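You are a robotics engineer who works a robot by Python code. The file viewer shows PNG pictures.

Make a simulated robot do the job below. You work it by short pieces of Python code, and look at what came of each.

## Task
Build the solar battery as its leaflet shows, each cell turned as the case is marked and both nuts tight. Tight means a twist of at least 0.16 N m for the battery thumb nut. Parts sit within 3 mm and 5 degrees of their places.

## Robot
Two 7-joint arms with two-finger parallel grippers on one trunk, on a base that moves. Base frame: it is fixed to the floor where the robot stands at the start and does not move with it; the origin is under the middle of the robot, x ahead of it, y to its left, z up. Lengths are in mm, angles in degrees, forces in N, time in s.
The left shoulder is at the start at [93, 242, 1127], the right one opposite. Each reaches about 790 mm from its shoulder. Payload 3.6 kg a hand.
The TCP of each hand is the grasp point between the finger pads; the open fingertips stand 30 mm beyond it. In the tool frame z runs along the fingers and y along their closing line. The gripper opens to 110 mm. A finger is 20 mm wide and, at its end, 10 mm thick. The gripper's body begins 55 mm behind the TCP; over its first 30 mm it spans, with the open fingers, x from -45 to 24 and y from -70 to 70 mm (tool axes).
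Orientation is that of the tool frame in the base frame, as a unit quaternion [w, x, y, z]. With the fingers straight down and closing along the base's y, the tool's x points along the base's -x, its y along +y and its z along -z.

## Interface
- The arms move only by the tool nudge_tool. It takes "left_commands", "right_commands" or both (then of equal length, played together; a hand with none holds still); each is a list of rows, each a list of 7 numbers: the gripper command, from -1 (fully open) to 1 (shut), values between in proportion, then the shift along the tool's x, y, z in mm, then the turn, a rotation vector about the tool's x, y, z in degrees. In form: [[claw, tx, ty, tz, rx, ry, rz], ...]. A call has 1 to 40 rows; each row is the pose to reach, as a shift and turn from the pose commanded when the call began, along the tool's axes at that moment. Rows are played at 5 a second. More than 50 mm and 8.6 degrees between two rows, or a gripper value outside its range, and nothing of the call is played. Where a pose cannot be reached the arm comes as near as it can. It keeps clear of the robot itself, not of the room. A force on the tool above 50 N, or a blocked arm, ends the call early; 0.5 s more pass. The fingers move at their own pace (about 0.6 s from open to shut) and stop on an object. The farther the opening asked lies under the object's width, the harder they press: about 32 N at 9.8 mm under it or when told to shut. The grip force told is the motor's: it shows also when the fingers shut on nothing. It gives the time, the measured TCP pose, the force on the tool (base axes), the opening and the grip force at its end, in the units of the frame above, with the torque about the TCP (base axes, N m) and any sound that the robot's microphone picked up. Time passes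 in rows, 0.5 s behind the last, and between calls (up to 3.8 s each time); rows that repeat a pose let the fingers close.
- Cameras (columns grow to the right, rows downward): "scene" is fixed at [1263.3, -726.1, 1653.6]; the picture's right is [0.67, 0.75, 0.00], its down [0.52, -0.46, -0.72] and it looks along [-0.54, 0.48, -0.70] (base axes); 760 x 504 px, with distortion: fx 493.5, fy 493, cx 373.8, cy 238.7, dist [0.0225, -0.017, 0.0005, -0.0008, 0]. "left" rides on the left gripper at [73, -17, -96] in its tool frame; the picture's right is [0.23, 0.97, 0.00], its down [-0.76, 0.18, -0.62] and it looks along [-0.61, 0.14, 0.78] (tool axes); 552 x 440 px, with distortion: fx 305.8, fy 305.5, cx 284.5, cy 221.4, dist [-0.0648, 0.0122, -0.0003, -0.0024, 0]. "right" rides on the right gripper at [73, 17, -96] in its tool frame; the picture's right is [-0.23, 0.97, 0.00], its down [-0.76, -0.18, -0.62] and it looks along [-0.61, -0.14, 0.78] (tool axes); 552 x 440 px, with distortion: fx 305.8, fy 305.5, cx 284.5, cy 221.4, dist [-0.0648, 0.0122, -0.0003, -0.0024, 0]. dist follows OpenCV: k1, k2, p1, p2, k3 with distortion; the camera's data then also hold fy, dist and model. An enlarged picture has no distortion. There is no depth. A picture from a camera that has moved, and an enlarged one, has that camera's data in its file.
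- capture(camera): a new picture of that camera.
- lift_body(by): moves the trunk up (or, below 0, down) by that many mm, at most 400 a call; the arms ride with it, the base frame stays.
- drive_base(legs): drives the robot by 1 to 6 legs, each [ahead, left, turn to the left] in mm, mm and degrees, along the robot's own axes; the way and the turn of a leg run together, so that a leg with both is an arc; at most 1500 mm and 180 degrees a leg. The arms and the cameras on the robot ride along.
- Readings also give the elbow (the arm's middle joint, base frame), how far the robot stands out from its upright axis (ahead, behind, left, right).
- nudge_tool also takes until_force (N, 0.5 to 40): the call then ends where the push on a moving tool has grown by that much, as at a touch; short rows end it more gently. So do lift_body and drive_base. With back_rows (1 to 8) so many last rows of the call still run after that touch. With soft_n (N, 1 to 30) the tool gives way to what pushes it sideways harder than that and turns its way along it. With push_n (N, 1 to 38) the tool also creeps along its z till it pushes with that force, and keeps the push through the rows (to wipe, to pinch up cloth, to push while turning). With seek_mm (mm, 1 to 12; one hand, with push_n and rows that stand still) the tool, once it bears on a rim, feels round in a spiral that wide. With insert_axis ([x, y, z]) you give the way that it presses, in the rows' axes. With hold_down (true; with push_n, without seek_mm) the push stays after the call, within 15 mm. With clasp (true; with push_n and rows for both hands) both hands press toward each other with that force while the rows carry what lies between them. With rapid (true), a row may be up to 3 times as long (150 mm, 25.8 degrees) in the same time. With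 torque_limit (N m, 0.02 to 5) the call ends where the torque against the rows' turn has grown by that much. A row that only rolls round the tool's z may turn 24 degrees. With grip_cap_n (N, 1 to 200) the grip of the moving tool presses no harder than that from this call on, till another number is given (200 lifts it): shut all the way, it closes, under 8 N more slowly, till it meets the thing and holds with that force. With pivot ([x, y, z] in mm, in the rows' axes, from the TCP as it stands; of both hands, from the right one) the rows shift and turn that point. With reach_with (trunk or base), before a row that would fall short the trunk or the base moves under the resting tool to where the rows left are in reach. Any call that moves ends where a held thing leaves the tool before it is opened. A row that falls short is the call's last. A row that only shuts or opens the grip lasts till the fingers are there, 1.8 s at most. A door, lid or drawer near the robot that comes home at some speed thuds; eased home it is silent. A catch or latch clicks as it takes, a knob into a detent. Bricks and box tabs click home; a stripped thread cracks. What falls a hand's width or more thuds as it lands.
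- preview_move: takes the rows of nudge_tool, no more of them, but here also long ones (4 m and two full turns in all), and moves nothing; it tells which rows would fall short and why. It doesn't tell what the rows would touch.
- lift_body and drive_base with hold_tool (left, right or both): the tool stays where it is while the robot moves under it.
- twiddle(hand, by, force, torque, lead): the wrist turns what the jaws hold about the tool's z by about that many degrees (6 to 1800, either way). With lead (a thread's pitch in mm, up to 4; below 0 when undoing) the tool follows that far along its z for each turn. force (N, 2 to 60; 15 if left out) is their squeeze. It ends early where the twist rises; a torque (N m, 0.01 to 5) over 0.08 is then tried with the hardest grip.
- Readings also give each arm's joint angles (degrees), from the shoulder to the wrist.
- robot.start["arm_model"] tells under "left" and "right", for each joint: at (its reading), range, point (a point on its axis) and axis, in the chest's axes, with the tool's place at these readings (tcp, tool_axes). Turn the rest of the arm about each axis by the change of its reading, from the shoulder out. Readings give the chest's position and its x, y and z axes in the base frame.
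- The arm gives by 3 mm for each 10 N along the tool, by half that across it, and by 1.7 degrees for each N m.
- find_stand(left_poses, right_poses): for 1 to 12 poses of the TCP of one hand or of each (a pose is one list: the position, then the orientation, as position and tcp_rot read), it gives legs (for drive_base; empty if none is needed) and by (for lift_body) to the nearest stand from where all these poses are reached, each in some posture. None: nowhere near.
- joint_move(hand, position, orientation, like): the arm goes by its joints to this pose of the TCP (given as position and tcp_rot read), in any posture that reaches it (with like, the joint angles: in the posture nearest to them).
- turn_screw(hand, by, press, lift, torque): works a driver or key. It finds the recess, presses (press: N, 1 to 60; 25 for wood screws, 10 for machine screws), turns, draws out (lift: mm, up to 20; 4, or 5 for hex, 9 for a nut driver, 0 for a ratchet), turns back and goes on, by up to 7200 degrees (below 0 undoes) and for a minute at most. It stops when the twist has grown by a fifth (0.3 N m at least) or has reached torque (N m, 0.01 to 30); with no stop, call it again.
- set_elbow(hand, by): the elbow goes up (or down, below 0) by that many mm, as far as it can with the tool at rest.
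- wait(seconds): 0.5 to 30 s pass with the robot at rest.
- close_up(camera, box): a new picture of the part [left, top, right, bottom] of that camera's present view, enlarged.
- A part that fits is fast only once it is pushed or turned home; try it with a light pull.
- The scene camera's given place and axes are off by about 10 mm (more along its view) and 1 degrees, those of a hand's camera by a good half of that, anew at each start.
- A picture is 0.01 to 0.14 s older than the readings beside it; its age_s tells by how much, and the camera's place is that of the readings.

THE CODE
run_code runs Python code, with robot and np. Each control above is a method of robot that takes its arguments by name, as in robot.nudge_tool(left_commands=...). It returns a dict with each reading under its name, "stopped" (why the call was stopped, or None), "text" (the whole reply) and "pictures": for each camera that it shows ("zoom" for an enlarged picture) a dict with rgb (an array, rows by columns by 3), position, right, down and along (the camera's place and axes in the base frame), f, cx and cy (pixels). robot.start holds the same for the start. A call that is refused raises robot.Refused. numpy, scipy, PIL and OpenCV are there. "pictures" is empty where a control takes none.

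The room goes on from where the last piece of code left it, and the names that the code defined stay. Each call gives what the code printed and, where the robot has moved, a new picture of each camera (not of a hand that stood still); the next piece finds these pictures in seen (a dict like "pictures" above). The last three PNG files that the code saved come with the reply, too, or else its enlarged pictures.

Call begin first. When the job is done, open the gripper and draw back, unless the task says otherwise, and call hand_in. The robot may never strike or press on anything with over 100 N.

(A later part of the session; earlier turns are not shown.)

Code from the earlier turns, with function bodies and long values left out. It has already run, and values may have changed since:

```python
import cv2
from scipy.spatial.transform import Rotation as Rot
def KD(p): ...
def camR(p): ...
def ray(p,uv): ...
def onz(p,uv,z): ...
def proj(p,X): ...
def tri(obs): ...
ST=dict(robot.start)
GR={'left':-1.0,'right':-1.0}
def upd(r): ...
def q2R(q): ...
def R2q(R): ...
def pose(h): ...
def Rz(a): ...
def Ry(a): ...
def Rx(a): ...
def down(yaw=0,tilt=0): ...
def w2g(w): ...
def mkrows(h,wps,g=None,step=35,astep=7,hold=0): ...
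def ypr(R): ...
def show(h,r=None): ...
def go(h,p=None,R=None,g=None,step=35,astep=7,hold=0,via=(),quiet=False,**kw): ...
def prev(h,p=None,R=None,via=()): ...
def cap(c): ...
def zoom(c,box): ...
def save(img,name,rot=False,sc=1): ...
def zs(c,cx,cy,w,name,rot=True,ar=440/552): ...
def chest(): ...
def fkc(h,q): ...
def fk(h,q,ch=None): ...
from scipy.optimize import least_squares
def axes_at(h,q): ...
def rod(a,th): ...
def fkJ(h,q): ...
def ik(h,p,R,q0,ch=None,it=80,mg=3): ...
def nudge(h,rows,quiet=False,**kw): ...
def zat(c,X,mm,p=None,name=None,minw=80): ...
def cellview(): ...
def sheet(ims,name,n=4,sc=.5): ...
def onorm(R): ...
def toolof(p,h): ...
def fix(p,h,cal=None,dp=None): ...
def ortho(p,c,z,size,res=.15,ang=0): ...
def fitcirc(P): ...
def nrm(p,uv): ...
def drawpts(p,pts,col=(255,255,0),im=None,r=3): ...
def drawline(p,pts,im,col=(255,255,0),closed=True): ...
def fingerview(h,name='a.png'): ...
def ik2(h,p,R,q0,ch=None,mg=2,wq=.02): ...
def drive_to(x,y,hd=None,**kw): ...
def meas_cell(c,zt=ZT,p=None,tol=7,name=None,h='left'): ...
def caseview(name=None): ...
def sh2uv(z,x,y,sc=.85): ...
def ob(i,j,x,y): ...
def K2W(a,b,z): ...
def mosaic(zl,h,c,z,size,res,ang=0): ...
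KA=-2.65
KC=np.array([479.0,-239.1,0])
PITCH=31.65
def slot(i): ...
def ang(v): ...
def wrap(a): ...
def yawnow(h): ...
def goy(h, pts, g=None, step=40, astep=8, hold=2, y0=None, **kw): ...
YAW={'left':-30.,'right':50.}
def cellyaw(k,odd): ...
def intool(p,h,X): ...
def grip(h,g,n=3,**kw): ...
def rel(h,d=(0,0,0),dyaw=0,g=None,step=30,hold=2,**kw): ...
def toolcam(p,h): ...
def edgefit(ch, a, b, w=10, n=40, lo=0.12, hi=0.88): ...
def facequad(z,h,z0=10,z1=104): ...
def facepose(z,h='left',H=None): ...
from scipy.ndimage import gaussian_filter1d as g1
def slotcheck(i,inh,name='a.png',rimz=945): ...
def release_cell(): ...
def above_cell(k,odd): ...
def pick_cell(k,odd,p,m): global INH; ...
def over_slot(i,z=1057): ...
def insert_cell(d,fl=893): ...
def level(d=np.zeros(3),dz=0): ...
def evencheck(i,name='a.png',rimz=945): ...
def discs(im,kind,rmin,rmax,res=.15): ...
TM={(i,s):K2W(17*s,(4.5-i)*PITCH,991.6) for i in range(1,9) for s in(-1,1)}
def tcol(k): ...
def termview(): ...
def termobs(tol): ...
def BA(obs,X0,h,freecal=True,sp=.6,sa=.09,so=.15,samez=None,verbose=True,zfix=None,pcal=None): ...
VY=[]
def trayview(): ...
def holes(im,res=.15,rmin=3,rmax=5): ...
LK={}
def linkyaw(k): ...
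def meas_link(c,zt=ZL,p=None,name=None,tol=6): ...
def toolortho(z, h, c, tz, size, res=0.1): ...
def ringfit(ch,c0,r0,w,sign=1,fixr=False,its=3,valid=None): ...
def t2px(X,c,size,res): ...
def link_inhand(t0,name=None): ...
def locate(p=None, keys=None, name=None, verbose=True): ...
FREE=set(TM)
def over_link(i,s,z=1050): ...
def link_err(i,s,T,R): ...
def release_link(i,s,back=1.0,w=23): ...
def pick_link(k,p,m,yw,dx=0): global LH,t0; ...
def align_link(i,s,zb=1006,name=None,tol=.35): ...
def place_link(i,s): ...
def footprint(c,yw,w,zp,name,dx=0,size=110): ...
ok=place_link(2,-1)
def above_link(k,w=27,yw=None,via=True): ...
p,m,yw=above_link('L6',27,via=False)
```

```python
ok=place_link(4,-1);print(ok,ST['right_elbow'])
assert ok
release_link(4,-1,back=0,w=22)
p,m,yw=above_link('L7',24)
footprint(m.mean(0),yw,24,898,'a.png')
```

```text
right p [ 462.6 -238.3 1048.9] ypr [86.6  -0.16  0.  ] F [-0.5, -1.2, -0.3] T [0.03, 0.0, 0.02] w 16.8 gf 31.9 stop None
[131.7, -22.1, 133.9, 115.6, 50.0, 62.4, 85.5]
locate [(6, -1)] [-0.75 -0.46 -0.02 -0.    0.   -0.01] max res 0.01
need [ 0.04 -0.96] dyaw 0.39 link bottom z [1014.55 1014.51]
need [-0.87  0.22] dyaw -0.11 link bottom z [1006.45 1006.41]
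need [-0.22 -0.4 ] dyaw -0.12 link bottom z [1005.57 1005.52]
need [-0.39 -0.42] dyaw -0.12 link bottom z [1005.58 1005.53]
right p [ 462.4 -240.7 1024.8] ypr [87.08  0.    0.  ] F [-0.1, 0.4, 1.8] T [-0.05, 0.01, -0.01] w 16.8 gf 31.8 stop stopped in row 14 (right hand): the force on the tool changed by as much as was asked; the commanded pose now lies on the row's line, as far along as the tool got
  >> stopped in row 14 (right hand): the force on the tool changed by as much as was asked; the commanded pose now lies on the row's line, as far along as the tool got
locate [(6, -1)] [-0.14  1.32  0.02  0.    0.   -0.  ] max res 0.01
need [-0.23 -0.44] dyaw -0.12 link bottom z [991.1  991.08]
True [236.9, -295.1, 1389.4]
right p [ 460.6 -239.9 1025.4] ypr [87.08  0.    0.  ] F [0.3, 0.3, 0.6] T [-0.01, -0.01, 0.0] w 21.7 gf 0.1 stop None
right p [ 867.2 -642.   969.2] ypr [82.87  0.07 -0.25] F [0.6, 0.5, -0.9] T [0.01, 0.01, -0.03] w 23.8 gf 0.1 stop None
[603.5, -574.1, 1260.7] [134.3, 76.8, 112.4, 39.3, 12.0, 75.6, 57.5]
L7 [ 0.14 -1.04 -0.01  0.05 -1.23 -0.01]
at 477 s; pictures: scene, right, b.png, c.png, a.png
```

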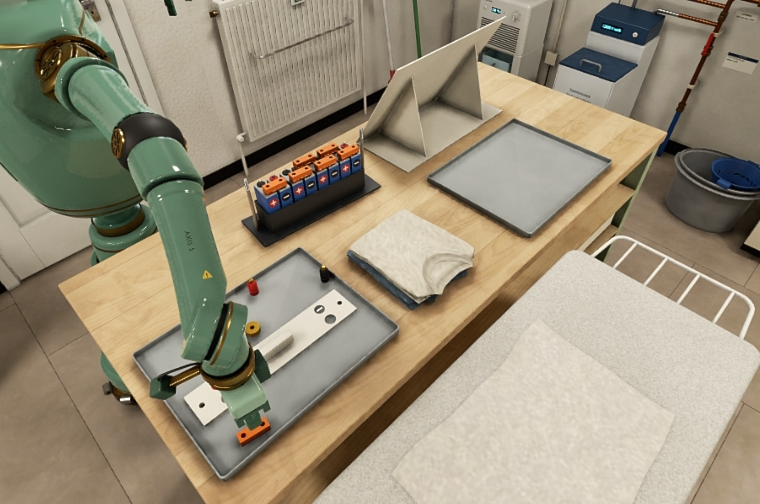

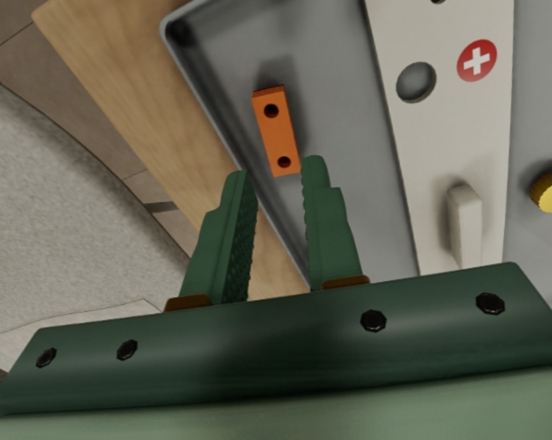

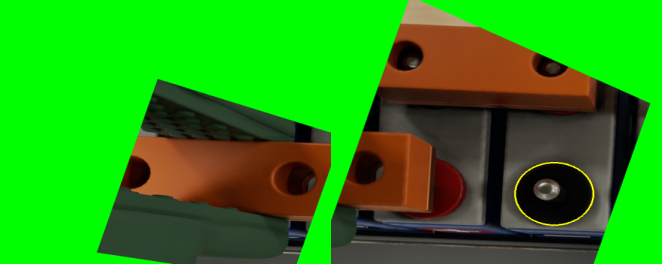

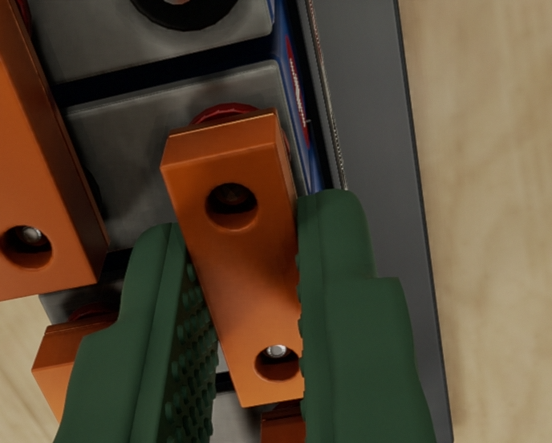

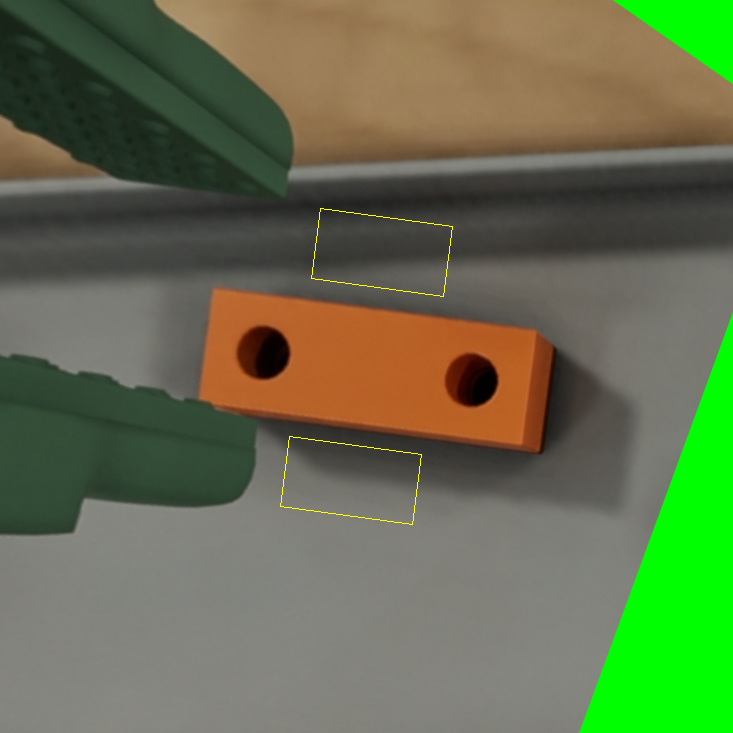

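```python
pick_link('L7',p,m,yw)
ok=place_link(6,-1);print(ok,ST['right_elbow'])
```

```text
at 934 [ 16.52  -0.26  35.68 -15.64  -0.06  35.88]
right p [ 865.7 -646.   916.8] ypr [82.3  -0.23  0.26] F [0.0, 0.4, -0.2] T [0.03, 0.0, 0.03] w 23.8 gf 0.1 stop None
at grasp [ 16.12   0.34  19.34 -15.66   0.57  19.41]
right p [ 866.  -645.8  917.1] ypr [82.3  -0.23  0.26] F [0.0, -0.8, 0.0] T [-0.04, 0.01, 0.03] w 17.0 gf 32.3 stop None
in hand [-15.47   0.4   19.38  16.01   0.36  19.38] spacing 31.48 [(np.float64(3.94), np.float64(0.8)), (np.float64(3.95), np.float64(0.83))]
LH [-15.85   0.31  19.86  15.77   0.28  19.86]
right p [ 458.8 -305.5 1048.6] ypr [87.24  0.15 -0.33] F [0.7, 0.3, 0.0] T [-0.01, 0.0, 0.01] w 17.0 gf 32.2 stop None
[137.5, -20.9, 134.7, 129.3, 55.0, 55.7, 74.7]
locate [(8, -1)] [ 0.44  0.87  0.02  0.   -0.    0.  ] max res 0.01
need [-0.06  0.6 ] dyaw -0.24 link bottom z [1014.53 1014.58]
need [-0.12 -0.68] dyaw -0.25 link bottom z [1005.79 1005.84]
need [ 0.43 -0.4 ] dyaw -0.23 link bottom z [1006.89 1006.94]
need [0.27 0.49] dyaw -0.29 link bottom z [1005.96 1006.04]
right p [ 458.5 -304.7 1026. ] ypr [87.25 -0.16  0.  ] F [0.6, -0.3, 1.9] T [0.03, -0.02, -0.01] w 17.0 gf 32.1 stop stopped in row 14 (right hand): the force on the tool changed by as much as was asked; the commanded pose now lies on the row's line, as far along as the tool got
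  >> stopped in row 14 (right hand): the force on the tool changed by as much as was asked; the commanded pose now lies on the row's line, as far along as the tool got
locate [(8, -1)] [ 0.55  1.24  0.04  0.   -0.    0.  ] max res 0.01
need [ 0.1  -0.43] dyaw -0.22 link bottom z [991.2  991.12]
True [250.8, -308.8, 1415.0]
at 494 s; pictures: scene, right, a.png, b.png, c.png
```

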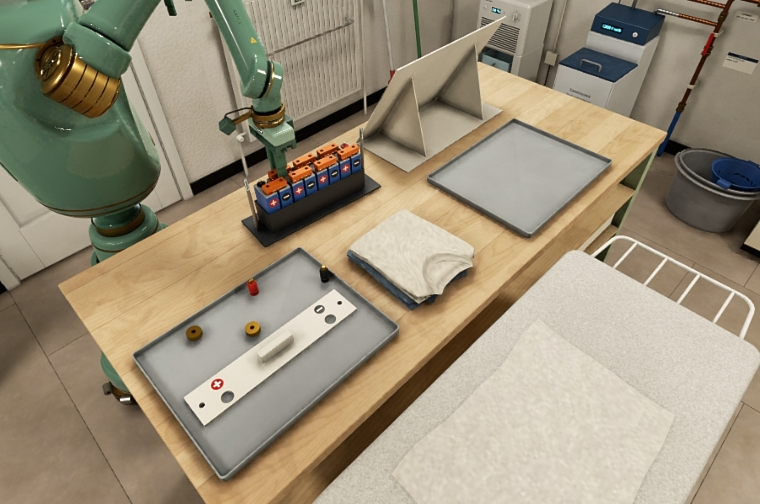

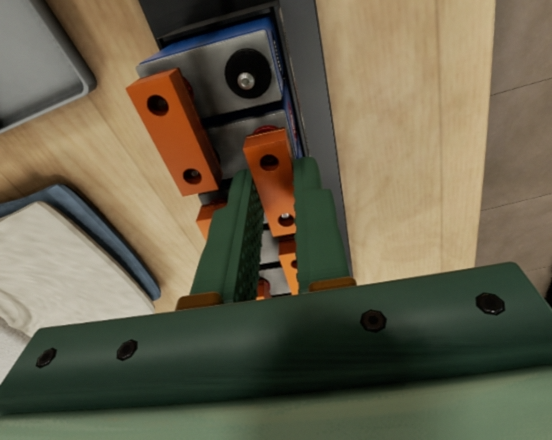

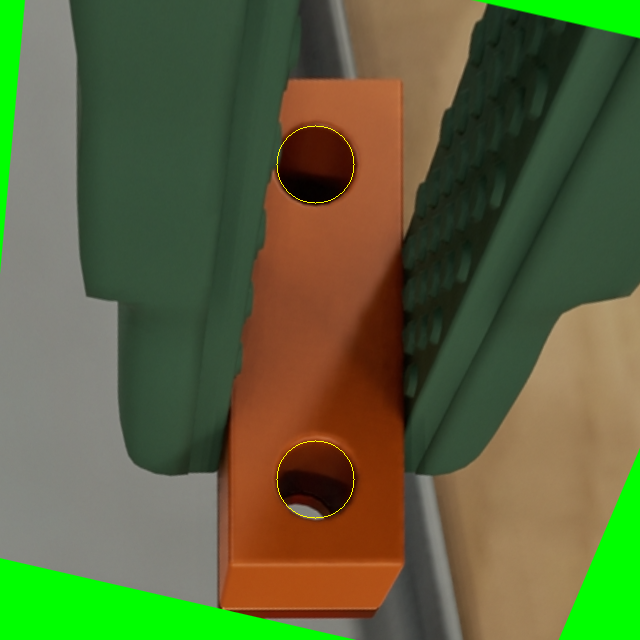

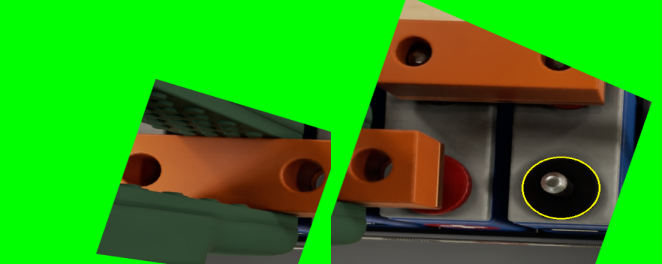

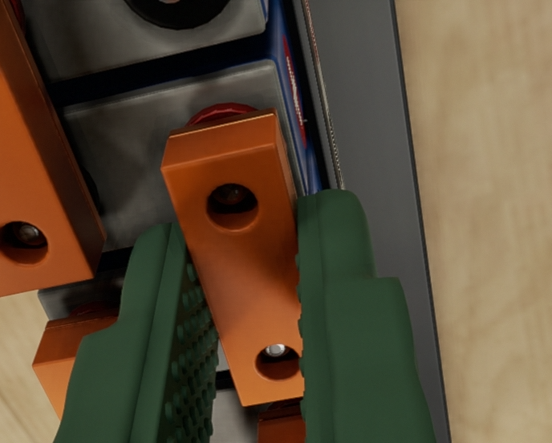

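```python
release_link(6,-1,back=0,w=22)
r=upd(robot.lift_body(by=60));show('right')
RODS={'R1':np.array([485.4,-91.8,1034.7]),'R2':np.array([471.5,-389.5,1034.7])}
VA=[]
def asmview():
    p=cap('right');pf=fix(p,'right');v=dict(p=p,z={})
    for i in(1,3,5,7):
        z=zat('right',K2W(0,(4-i)*PITCH,1000),120,pf)
        if z is not None: v['z'][i]=z
    for k,X_ in RODS.items():
        z=zat('right',X_,45,pf)
        if z is not None: v['z'][k]=z
    VA.append(v);return v
for pp,y in [([480,-340,1150],90),([480,-190,1130],90),([500,-240,1170],185),([485,-135,1150],268),([475,-290,1130],268)]:
    r=goy('right',[(pp,y)],g=-1,hold=3);asmview()
sheet([v['p'] for v in VA],'a.png',3,.8)
im,bk=mosaic([VA[2]['z'].get(i) for i in(1,3,5,7)],'right',KC,1006.4,(280,80),.2,KA);save(im,'b.png')
```

```text
right p [ 458.6 -305.2 1026.1] ypr [87.25 -0.16  0.  ] F [-0.5, 0.5, 0.5] T [-0.01, -0.01, -0.02] w 21.9 gf 0.0 stop None
right p [ 457.8 -303.5 1153.3] ypr [87.25 -0.08  0.08] F [-0.2, -0.8, -1.0] T [-0.07, 0.0, 0.02] w 21.9 gf 0.0 stop None
right p [ 480.4 -339.4 1149.9] ypr [89.84 -0.08  0.08] F [-0.8, -1.0, 0.6] T [-0.03, 0.03, 0.03] w 110.0 gf 0.1 stop None
right p [ 479.4 -190.5 1130.7] ypr [90.49 -0.08 -0.24] F [0.3, 0.4, -0.8] T [0.0, 0.0, 0.01] w 110.0 gf 0.0 stop None
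right p [ 499.3 -240.8 1169.6] ypr [-175.07    0.1     0.23] F [1.0, -0.4, -0.8] T [-0.02, 0.02, -0.01] w 110.0 gf 0.1 stop None
right p [ 486.7 -135.2 1148.2] ypr [-91.94  -0.33  -0.32] F [0.0, 0.3, -0.8] T [-0.04, -0.01, -0.02] w 110.0 gf 0.1 stop None
right p [ 471.8 -289.9 1130.6] ypr [-92.11   0.41   0.07] F [-0.7, 0.1, -0.6] T [-0.02, -0.03, 0.01] w 110.0 gf 0.1 stop None
at 509 s; pictures: scene, right, left, a.png, b.png
```

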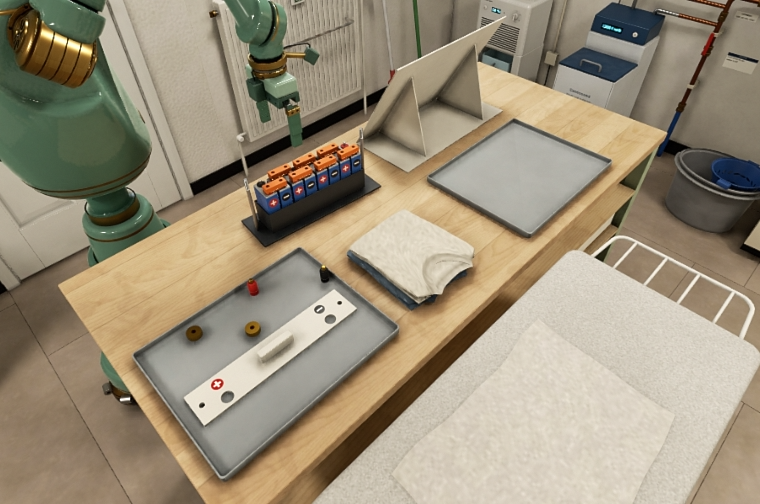

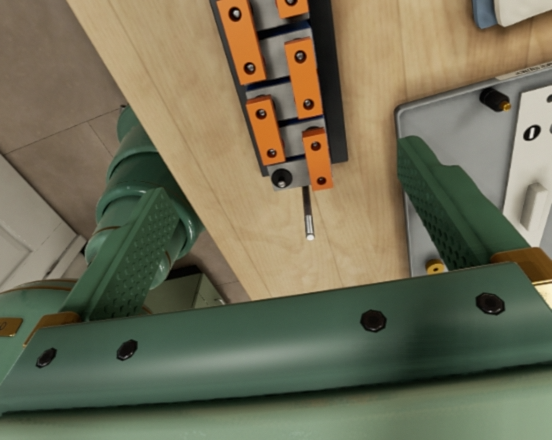

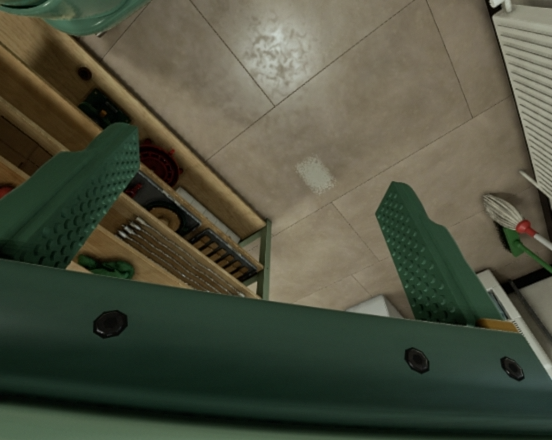

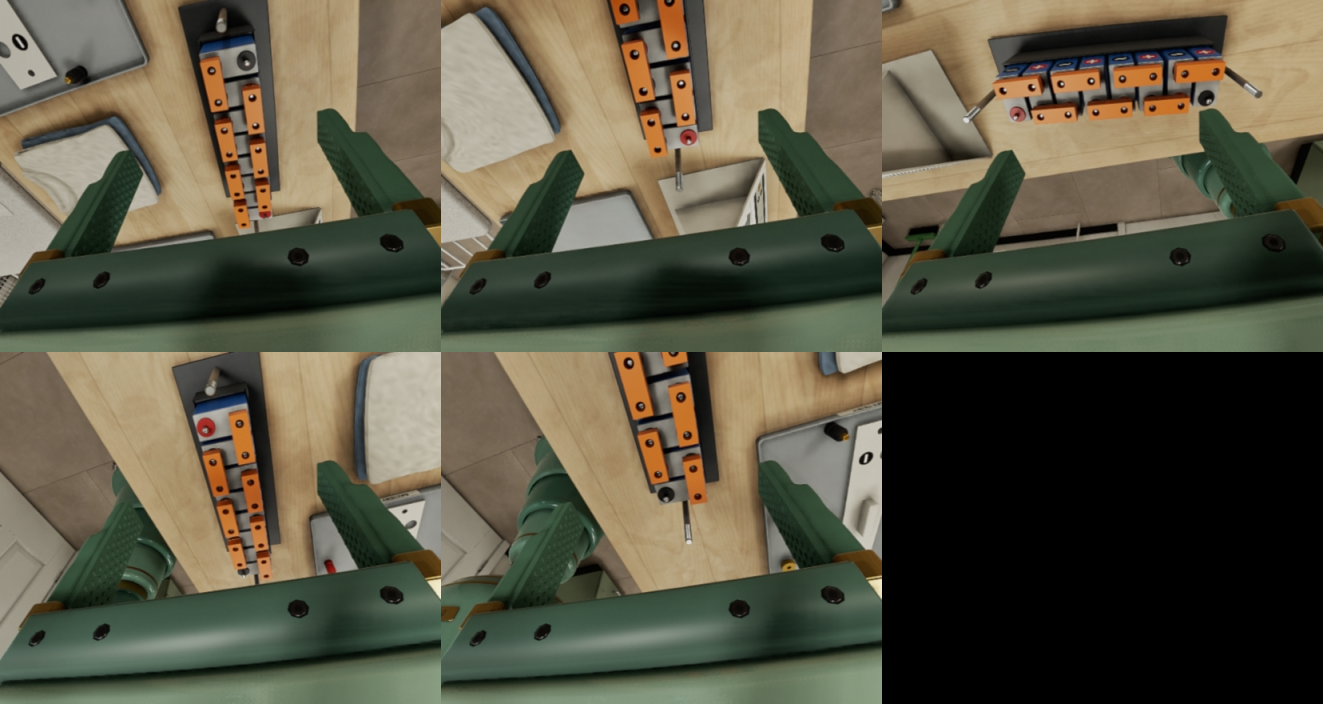

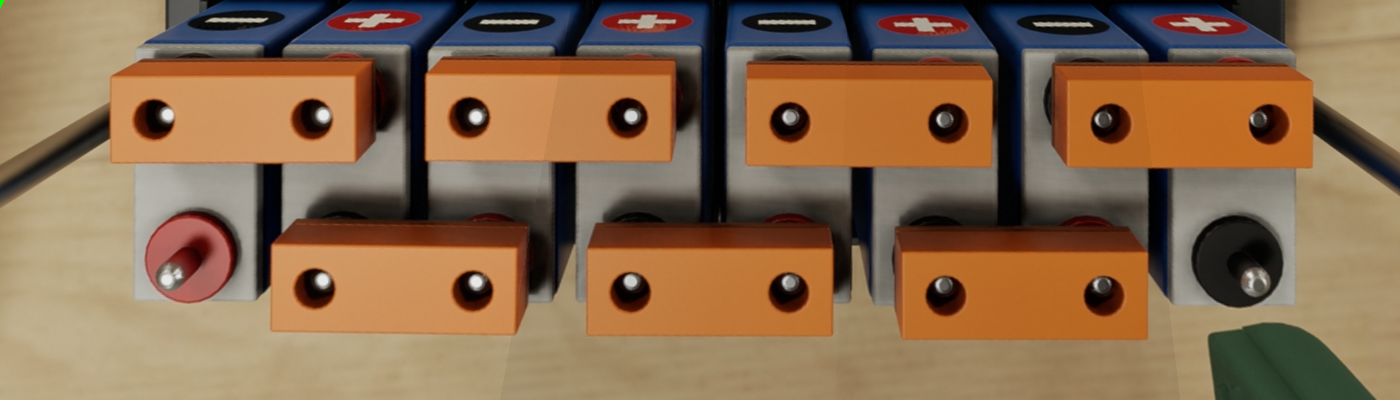

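```python
LM={k:np.r_[TM[k][:2],1006.4] for k in TM if k not in FREE};LM.update({k:TM[k].copy() for k in FREE});LM.update(RODS)
def w2px(X,c,size,res): return np.array([(size/res-1)/2-(X[1]-c[1])/res,(size/res-1)/2-(X[0]-c[0])/res])
def det(z,k,X,h='right'):
    # finds landmark k near X in the enlarged picture z; gives its pixel, a score and a patch
    zf=fix(z,h)
    if k in FREE:
        im,bk=ortho(zf,X,X[2],34);ds=[(x,q) for x,q in discs(im,tcol(k),9,10.3) if np.linalg.norm(bk(x)-X)<4]
        if not ds: return None
        x,q=ds[0];c,r=x[:2],x[2]
    elif k in RODS:
        im,bk=ortho(zf,X,X[2],20,.06);g=cv2.GaussianBlur(im.astype(np.float32).mean(2),(0,0),1.5)
        gx,gy=cv2.Sobel(g,cv2.CV_32F,1,0),cv2.Sobel(g,cv2.CV_32F,0,1);mag=np.minimum(np.hypot(gx,gy),30);n=61;yy,xx=np.mgrid[-n:n+1,-n:n+1];rr=np.hypot(xx,yy)*.06
        K=np.exp(-((rr-RT)/.12)**2);K/=K.sum();Ki=(rr<RT-.5)*1.;sc=cv2.filter2D(mag,-1,(K-1.5*Ki/Ki.sum()).astype(np.float32));sc[:100]=sc[-100:]=-99;sc[:,:100]=sc[:,-100:]=-99
        v,u=np.unravel_index(sc.argmax(),sc.shape);c,r,q=ringfit(-mag*0+g,(u,v),RT/.06,6,sign=-1,fixr=True);c2,r2,q2=ringfit(g,(u,v),RT/.06,6,sign=1,fixr=True)
        if q2>q: c,r,q=c2,r2,q2
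        if q<.6: c=np.array([u,v],float);q=.6 if sc.max()>8 else 0
    else:
        im,bk=ortho(zf,X,X[2],17,.1);f=im.astype(float);val=cv2.erode((f[...,1]<f[...,0]+8).astype(np.uint8),np.ones((3,3)))
        ch=np.log(np.maximum(f[...,0]-f[...,2],0)+20);yy,xx=np.mgrid[-52:53,-52:53];rr=np.hypot(xx,yy);K=((rr>41)&(rr<52))*1.;Ki=((rr<39)&(rr>28))*1.
        sc=cv2.filter2D(ch,-1,K/K.sum()-Ki/Ki.sum());sub=sc[55:115,55:115];v,u=np.unravel_index(sub.argmax(),sub.shape)
        c,r,q=ringfit(ch,(u+55,v+55),40,7,valid=val)
        if not 37<r<43 or sub.max()<.3: q=0
    im=im.copy();cv2.circle(im,(int(round(c[0])),int(round(c[1]))),int(r),(255,255,0),1)
    return proj(zf,bk(c))[0],q,im
RT=2.8
OBA=[];ims=[]
for vi,v in enumerate(VA):
    for k in LM:
        z=v['z'].get(k if k in RODS else k[0]-(k[0]+1)%2)
        if z is None: continue
        d_=det(z,k,LM[k])
        if d_ is None: continue
        if k in RODS: ims.append(cv2.resize(d_[2],(552,440)));print(vi,k,round(d_[1],2))
        if d_[1]>=.6: OBA.append((200+vi,k,z,d_[0]))
sheet(ims,'a.png',5,.5)
cal,X2,D2,e=BA(OBA,LM,'right',freecal=False)
for k in sorted(X2,key=str): print(k,X2[k],X2[k]-LM[k],[round(float(ee),2) for ee,o in zip(e,OBA) if o[1]==k])
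```

```text
0 R1 0
0 R2 0.6
1 R1 0.6
2 R1 0.6
2 R2 0.6
3 R1 0.6
3 R2 0
4 R2 0.6
cal [ 0.94  3.52  1.73  0.26 -0.51 -0.15] +- [0. 0. 0. 0. 0. 0.] med err 0.02 n>0.6 0 of 68
(1, -1) [ 466.39 -129.08  990.85] [-0.63 -0.06 -0.44] [0.01, 0.01, 0.01]
(1, 1) [ 500.23 -129.93 1005.32] [-0.5   1.11 -1.08] [0.04, 0.05, 0.01, 0.03]
(2, -1) [ 464.82 -160.6  1005.28] [-0.79  0.41 -1.12] [0.03, 0.02, 0.02, 0.02]
(2, 1) [ 498.83 -161.64 1005.27] [-0.44  0.85 -1.13] [0.02, 0.03, 0.01, 0.02]
(3, -1) [ 462.86 -192.27 1005.17] [-0.83 -0.23 -1.23] [0.02, 0.04, 0.01, 0.03]
(3, 1) [ 497.71 -193.19 1005.2 ] [ 0.37  0.48 -1.2 ] [0.02, 0.01, 0.01, 0.02]
(4, -1) [ 461.12 -223.92 1005.11] [-1.34 -0.24 -1.29] [0.02, 0.0, 0.04, 0.02]
(4, 1) [ 496.1  -224.94 1005.12] [ 0.    0.24 -1.28] [0.01, 0.03, 0.02, 0.03]
(5, -1) [ 459.55 -255.66 1005.07] [-1.17  0.09 -1.33] [0.01, 0.02, 0.03, 0.01]
(5, 1) [ 493.72 -257.49 1005.04] [-0.62 -0.08 -1.36] [0.02, 0.02, 0.02, 0.01]
(6, -1) [ 457.44 -287.18 1005.06] [-1.5  -0.15 -1.34] [0.04, 0.02, 0.03, 0.02]
(6, 1) [ 492.07 -289.24 1005.01] [-0.46 -0.63 -1.39] [0.02, 0.02, 0.03, 0.03]
(7, -1) [ 455.94 -318.92 1005.03] [-1.38  0.16 -1.37] [0.02, 0.01, 0.01, 0.02]
(7, 1) [ 490.48 -321.91 1004.95] [-0.51 -1.07 -1.45] [0.01, 0.02, 0.02, 0.03]
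(8, -1) [ 455.08 -351.59  989.35] [-1.03 -0.9  -1.84] [0.16, 0.01, 0.16]
(8, 1) [ 488.9  -353.68 1004.94] [-0.8  -1.39 -1.46] [0.02, 0.01, 0.02, 0.02]
R1 [ 484.8   -92.17 1031.82] [-0.6  -0.37 -2.88] [0.04, 0.05, 0.09]
R2 [ 469.84 -389.73 1031.35] [-1.66 -0.23 -3.35] [0.06, 0.04, 0.11]
at 509 s; pictures: a.png
```

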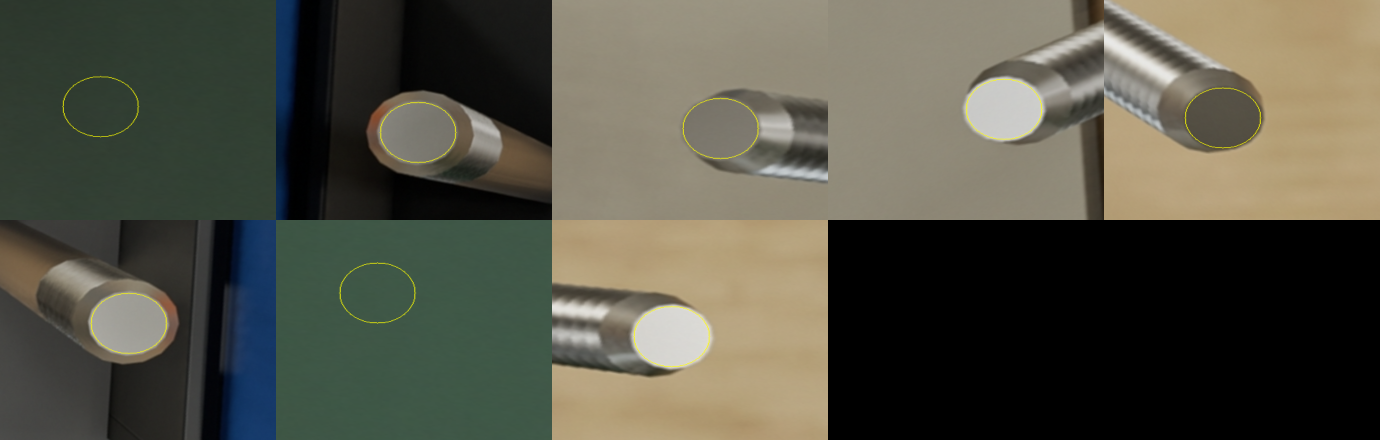

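```python
LM.update(X2);LM[8,-1][2]=990.3;LM[1,-1][2]=990.5
def t_ob(vi,k,x,y,sc=.65): z=VY[vi]['z'][k];return fix(z,'right'),sh2uv(z,x,y,sc)
print(tri([t_ob(2,'PB',595,443),t_ob(3,'PB',1226,490)]),tri([t_ob(2,'PR',925,301),t_ob(3,'PR',179,781)]))
r=goy('right',[([560,-400,1120],180),([628,-493,1060],110),([628,-493,990],90)],g=w2g(30),hold=3)
p=cap('right');zA=zat('right',[628,-493,905],70,fix(p,'right'),'a.png')
```

```text
(array([ 686.17, -367.5 ,  923.38]), [0.03, 0.03]) (array([ 618.81, -491.99,  924.37]), [0.28, 0.28])
right p [ 628.1 -494.2  990.5] ypr [89.92 -0.08 -0.08] F [-1.1, 0.2, -0.1] T [0.02, 0.04, 0.01] w 30.1 gf 0.1 stop None
at 514 s; pictures: scene, right, a.png
```

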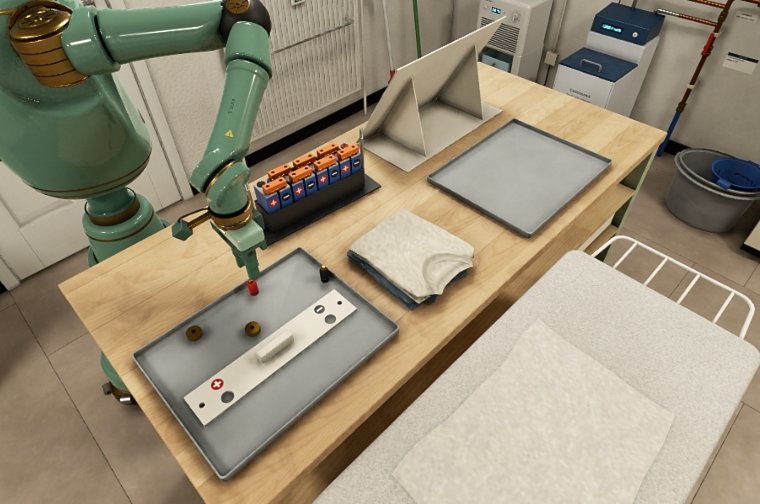

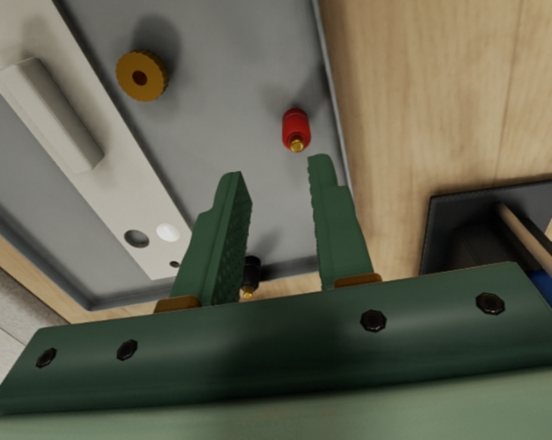

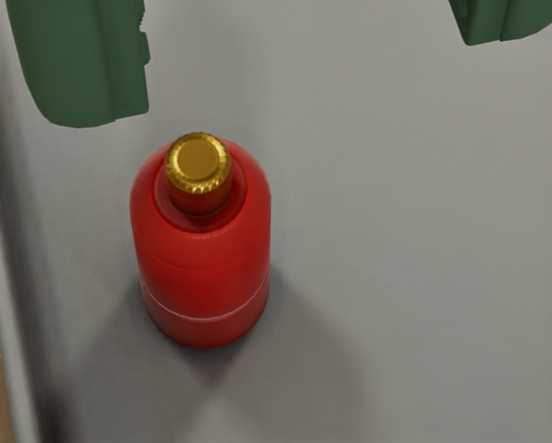

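```python
H_,W_=zA['rgb'].shape[:2];oA=(fix(zA,'right'),(W_-1-197,H_-1-158))
print(tri([oA,t_ob(2,'PR',925,301),t_ob(3,'PR',179,781)]))
r=goy('right',[([619,-492,980],182)],hold=3)
p=cap('right');zB=zat('right',[619,-492,905],60,fix(p,'right'))
def circ(c,r,R=np.eye(3),n=40): return np.array(c)+np.array([[r*np.cos(a),r*np.sin(a),0] for a in np.linspace(0,2*np.pi,n,endpoint=False)])@R.T
def postdraw(z,c,prof=((884,8.5),(909,8.5),(915,6),(924,2.5))):
    zf=fix(z,'right');im=np.array(z['rgb'],np.uint8).copy()
    for zz,r_ in prof: drawline(zf,circ([c[0],c[1],zz],r_),im)
    return im
cA=onz(*oA,924)
sheet([postdraw(zA,cA),postdraw(zB,cA),zB],'a.png',3,.9)
```

```text
(array([ 618.79, -491.98,  924.35]), [0.02, 0.27, 0.28])
right p [ 620.9 -492.3  979.9] ypr [-178.05   -0.      0.23] F [-0.1, 0.7, -0.3] T [0.0, -0.01, 0.01] w 30.1 gf 0.0 stop None
at 517 s; pictures: scene, right, a.png
```

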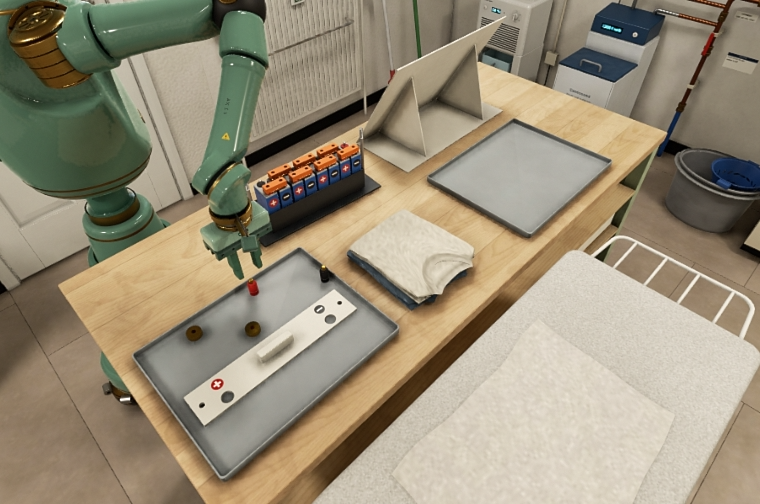

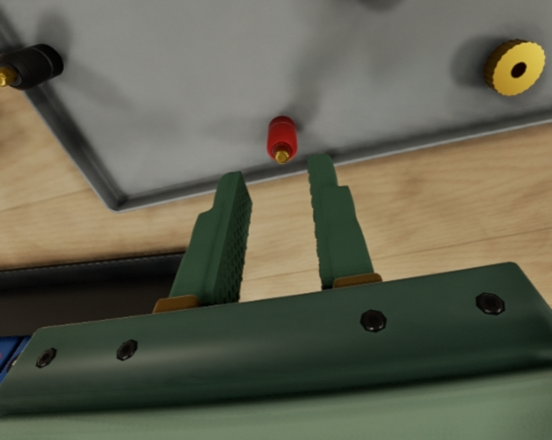

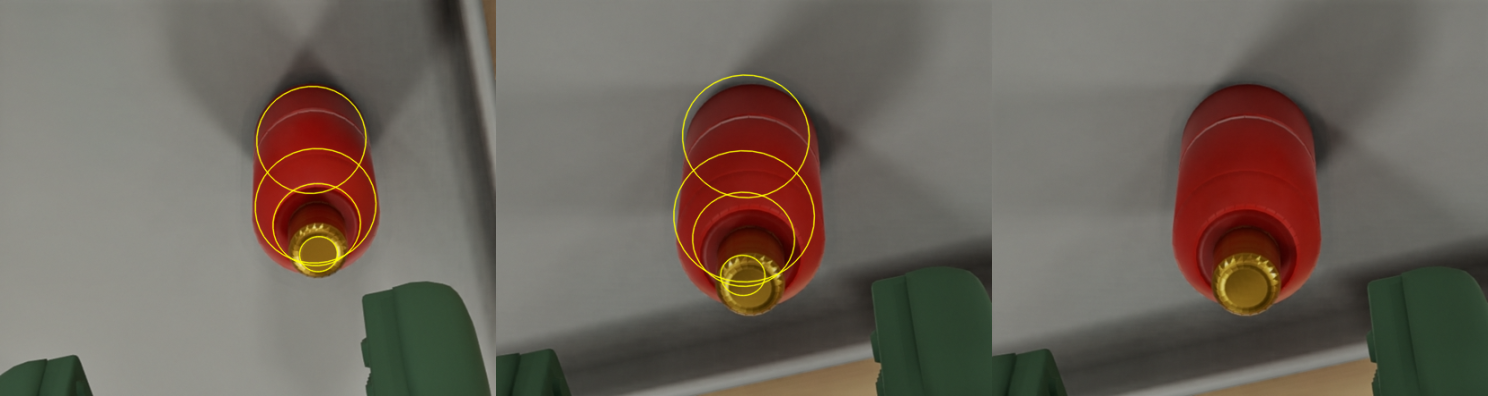

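```python
def arcfit(ch,c0,r0,w,a0,span,sign):
    c=np.array(c0,float);ch=cv2.GaussianBlur(ch.astype(np.float32),(0,0),1.2);th=np.radians(a0+np.arange(-span,span+1,3))
    for it in range(4):
        s=np.arange(r0-w,r0+w,.5);U=(c[0]+np.cos(th)[:,None]*s).astype(np.float32);V=(c[1]+np.sin(th)[:,None]*s).astype(np.float32)
        g=sign*np.gradient(g1(cv2.remap(ch,U,V,cv2.INTER_LINEAR),2,axis=1),axis=1);i=g.argmax(1);n=np.arange(len(th));P=np.c_[U[n,i],V[n,i]].astype(float)
        f=least_squares(lambda x:np.linalg.norm(P-x,axis=1)-r0,c,loss='cauchy',f_scale=1.5);c=f.x;w=max(w*.6,7)
    return c,np.mean(abs(f.fun)<2)
def post_tool(col,tz,g=(0,0),name='a.png',bottom=True):
    # tip and foot of a post in tool axes; tz = tool z of its tip
    p=cap('right');tc=toolcam(p,'right');uv=proj(tc,[g[0],g[1],tz+20])[0];z=zs('right',uv[0],uv[1],130,None)
    im,bk=toolortho(z,'right',g,tz+1,24,.08);f=im.astype(np.float32);ch=cv2.GaussianBlur(f[...,1]-f[...,2],(0,0),2)*(f[...,0]>f[...,1])
    yy,xx=np.mgrid[-70:71,-70:71];rr=np.hypot(xx,yy);K=(rr<46)*1.;Ko=((rr>48)&(rr<62))*1.;sc=cv2.filter2D(ch,-1,K/K.sum()-Ko/Ko.sum());v,u=np.unravel_index(sc.argmax(),sc.shape)
    c,q=arcfit(ch,(u,v),46,10,-75,115,-1);tip=bk(c);tip[2]=tz;cv2.circle(im,(int(c[0]),int(c[1])),46,(255,255,0),1)
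    im2,bk2=toolortho(z,'right',tip,tz+39.6,36,.12);f=im2.astype(np.float32);ch=(f[...,0]-f[...,1])/(f.sum(2)+30) if col=='red' else -np.log(f.mean(2)+8)
    c,q2=arcfit(ch,(149.5,149.5),8.7/.12,16,105,60,-1);bot=bk2(c);cv2.circle(im2,(int(c[0]),int(c[1])),int(8.7/.12),(255,255,0),1)
    if name: save(np.hstack([im,im2]),name,sc=1.5)
    print('tip',tip,round(q,2),'foot',bot,round(q2,2));return tip,bot
def tz_of(zw):
    p=cap('right');return (toolof(p,'right')[0][2]+pose('right')[0][2])/2-zw
tip,bot=post_tool('red',tz_of(924),name=None)
r=nudge('right',[[GR['right'],tip[0],tip[1],z,0,0,0] for z in [0,0,15,30,30,30]])
tip,bot=post_tool('red',tz_of(924),name=None);assert abs(tip[:2]).max()<3
r=nudge('right',[[GR['right'],tip[0],tip[1],z,0,0,0] for z in [0]+list(np.linspace(5,tip[2],5))+[tip[2]]*2],until_force=3)
tip,bot=post_tool('red',tz_of(924))
```

```text
tip [-1.51  1.39 55.82] 0.88 foot [-0.81  1.27 95.42] 1.0
right p [ 617.7 -493.9  951.4] ypr [-178.17   -0.      0.23] F [0.5, -0.1, 0.9] T [0.01, 0.0, 0.0] w 30.1 gf 0.0 stop None
tip [-0.84 -0.64 26.85] 0.71 foot [ 0.08 -0.61 66.45] 1.0
right p [ 617.9 -493.9  922.9] ypr [-178.17   -0.      0.23] F [1.0, -0.8, 1.0] T [-0.01, 0.01, -0.01] w 30.1 gf 0.1 stop None
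tip [ 0.4  -0.39 -1.33] 0.87 foot [ 1.26 -0.35 38.27] 1.0
at 520 s; pictures: scene, right, a.png
```

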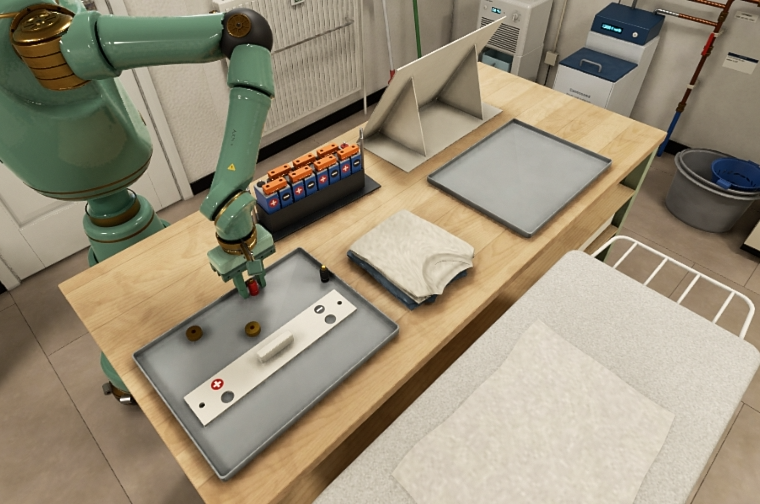

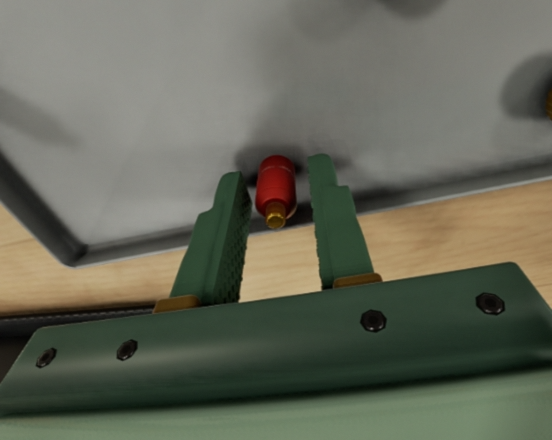

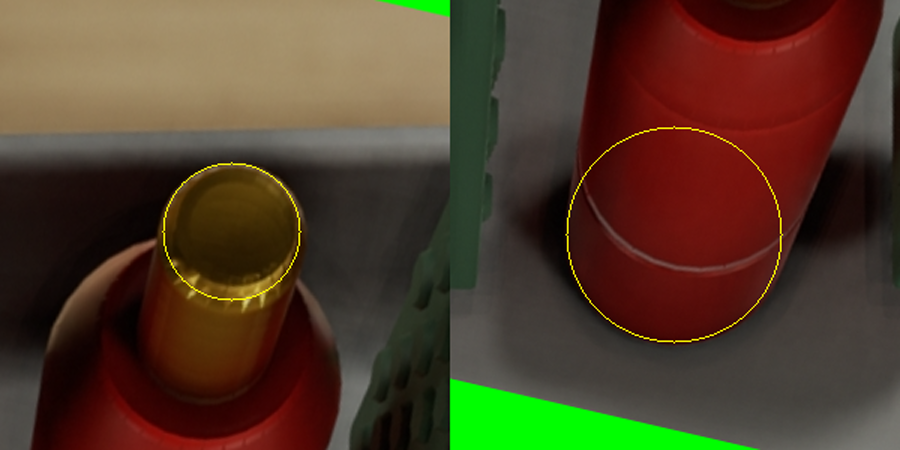

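```python
TZ=tip[2]
r=nudge('right',[[GR['right'],.7,-.4,0,0,0,0]]*2,quiet=True)
r=grip('right',1.0)
r=rel('right',[0,0,70],step=20,hold=3)
tip,bot=post_tool('red',TZ)
def locate2(keys=None,name=None,verbose=True,minq=.62):
    p=cap('right');pf=fix(p,'right');T,R=toolof(p,'right');ob=[];ims=[];bg=np.array(p['rgb'],float)
    for k in (keys or LM):
        uv=proj(pf,LM[k])[0];dep=(LM[k]-pf['position'])@pf['along']
        if dep<20 or not(10<uv[0]<542 and 10<uv[1]<290): continue
        px=bg[int(uv[1])-4:int(uv[1])+5,int(uv[0])-4:int(uv[0])+5].reshape(-1,3)
        if np.mean(px[:,1]>px[:,0]+10)>.3: continue
        z=zs('right',uv[0],uv[1],max(92,40*306/dep),None);d_=det(z,k,LM[k])
        if d_ is None: continue
        if d_[1]>=(.6 if k in RODS else minq): ob.append((k,nrm(z,d_[0])));ims.append(cv2.resize(d_[2],(552,440)))
    if name and ims: sheet(ims,name,len(ims),.4)
    if not ob: print('no landmarks');return T,R,0
    tc=toolcam(p,'right');Xs=np.array([LM[o[0]] for o in ob]);N=np.array([o[1] for o in ob]);p0,R0=pose('right');Tm=(T+p0)/2;Rm=onorm(2*R+R0)
    def res(x):
        Rv=Rot.from_rotvec(np.radians(x[3:])).as_matrix()@Rm;c=((Xs-Tm-x[:3])@Rv-tc['position'])@camR(tc)
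        return np.r_[((c[:,:2]-N*c[:,2:])/.08).ravel(),x/[1.5,1.5,1.,.1,.1,.2]]
    s=least_squares(res,np.zeros(6),loss='soft_l1',f_scale=2)
    if verbose: print('locate',[o[0] for o in ob],s.x,'max res',(abs(s.fun[:-6]).max()*.08).round(2))
    return Tm+s.x[:3],Rot.from_rotvec(np.radians(s.x[3:])).as_matrix()@Rm,len(ob)
c=LM[1,-1]
r=goy('right',[([619,-492,1100],160),([560,-200,1110],100),([c[0],c[1],1105],87),([c[0],c[1],1055],87)],hold=3)
T,R,n=locate2(name='b.png')
```

```text
right p [ 617.7 -492.2  923. ] ypr [-178.17   -0.      0.23] F [0.7, -1.2, 0.3] T [0.03, -0.03, 0.0] w 16.8 gf 32.3 stop None
right p [ 618.9 -492.   993.6] ypr [-178.17   -0.12    0.23] F [0.0, 0.4, -0.5] T [-0.02, -0.01, 0.02] w 16.8 gf 31.9 stop None
tip [ 5.54  2.51 -1.33] 0.55 foot [ 5.24  2.61 38.27] 0.46
right p [ 466.  -129.4 1054.9] ypr [87.08 -0.08 -0.08] F [-0.1, 0.1, 0.0] T [0.03, 0.0, -0.01] w 16.8 gf 32.0 stop None
locate [(1, 1), (2, -1), (2, 1), (3, -1), (3, 1), 'R1'] [-0.97 -0.47  0.68  0.03  0.06 -0.16] max res 0.14
at 527 s; pictures: scene, right, a.png, b.png
```

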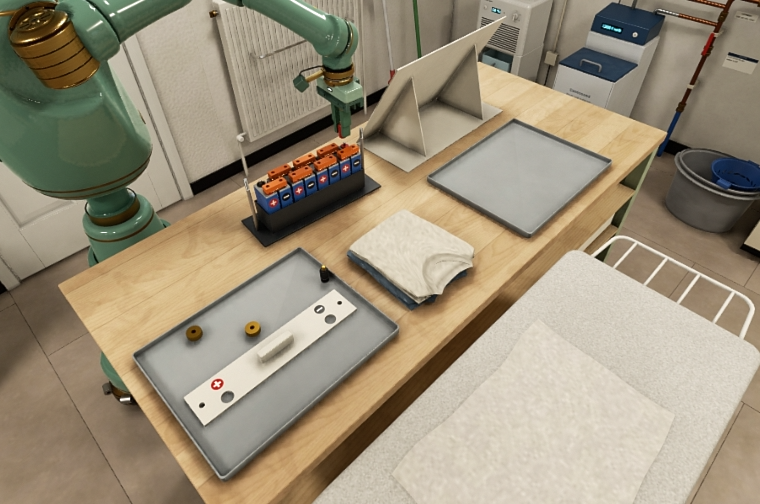

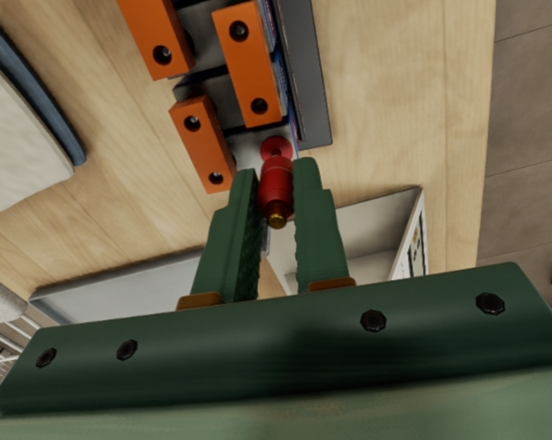

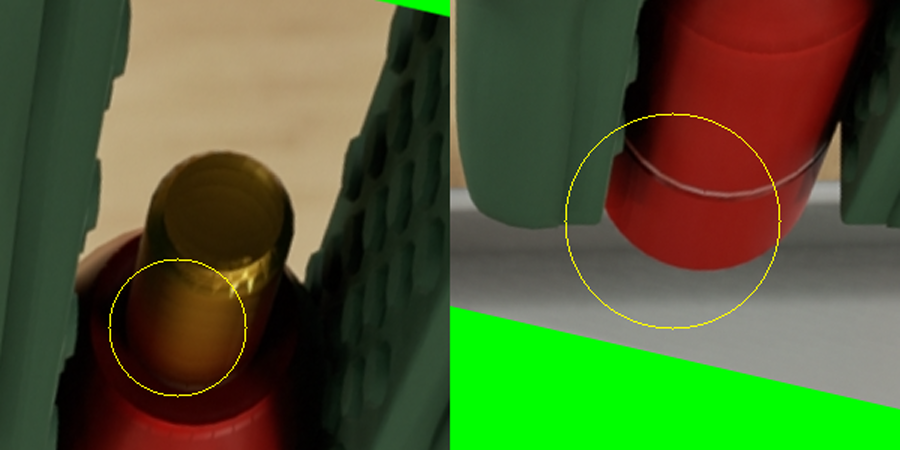

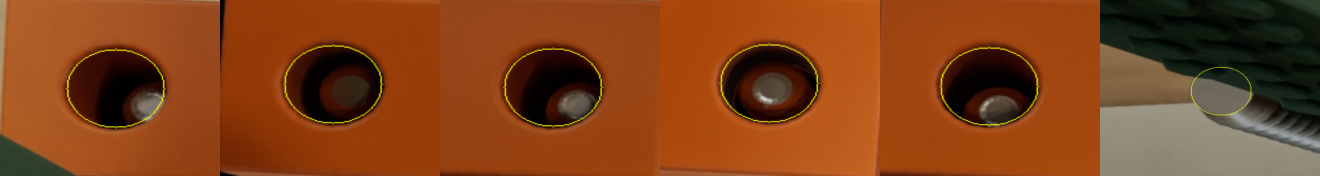

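```python
def post_tool(col,tz,g=(0,0),name='a.png',search=True):
    p=cap('right');tc=toolcam(p,'right');uv=proj(tc,[g[0],g[1],tz+20])[0];z=zs('right',uv[0],uv[1],130,None)
    im2,bk2=toolortho(z,'right',g,tz+39.6,36,.12);f=im2.astype(np.float32);ch=(f[...,0]-f[...,1])/(f.sum(2)+30) if col=='red' else -np.log(f.mean(2)+8)
    c,q2=arcfit(ch,(149.5,149.5),8.7/.12,30,95,42,-1);c,q2=arcfit(ch,c,8.7/.12,10,95,45,-1);bot=bk2(c);cv2.circle(im2,(int(c[0]),int(c[1])),int(8.7/.12),(255,255,0),1)
    im,bk=toolortho(z,'right',bot-[.85,0,0],tz+1,24,.08)
    cv2.circle(im,(150,150),46,(255,255,0),1)
    if name: save(np.hstack([im,im2]),name,sc=1.5)
    print('foot',bot,round(q2,2));return bot-[.55,0,-.3]
def align_pt(pt,tg,zb,keys=None,name=None,tol=.3,n=4):
    for it in range(n):
        T,R,m_=locate2(keys,name=name,verbose=it==0);assert m_>=1;B=T+R@pt;d=np.r_[(tg-B)[:2],0];print('need',d[:2],'z',B[2].round(1),'lean',np.degrees(R[:2,2]))
        if it and np.linalg.norm(d)<tol: break
        if it<n-1: rel('right',d*(1 if it==0 else .8)+[0,0,zb-B[2] if it==0 else 0],step=10,hold=3,quiet=True)
    return d,B[2]
PF=np.array([-.1,.25,38.5]);HK=[k for k in LM if k not in RODS and k not in FREE]
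d,z=align_pt(PF,LM[1,-1],1004.5,HK)
p0,R0=pose('right');r=go('right',p0+d*.7+[0,0,986-z],R0,via=[(p0+d*.7,R0)],step=1.5,until_force=5)
T,R,n=locate2(HK);print(T+R@PF,LM[1,-1]);zs('right',275,180,150,'a.png',False)
```

```text
locate [(1, 1), (2, -1), (2, 1), (3, -1), (3, 1)] [-1.11 -0.48  0.68  0.   -0.   -0.07] max res 0.02
need [2.29 1.03] z 1016.5 lean [0.11 0.03]
need [-0.02  0.01] z 1004.9 lean [0.14 0.02]
right p [ 467.9 -128.4 1030.4] ypr [87.08 -0.08 -0.08] F [-0.9, 0.5, 1.4] T [-0.03, 0.01, -0.01] w 16.8 gf 32.1 stop stopped in row 13 (right hand): the force on the tool changed by as much as was asked; the commanded pose now lies on the row's line, as far along as the tool got
  >> stopped in row 13 (right hand): the force on the tool changed by as much as was asked; the commanded pose now lies on the row's line, as far along as the tool got
locate [(1, 1), (2, -1), (2, 1), (3, -1), (3, 1)] [-0.63 -0.64  1.26  0.02 -0.01 -0.  ] max res 0.05
[ 466.27 -128.62  992.69] [ 466.39 -129.08  990.5 ]
at 531 s; pictures: scene, right, a.png
```

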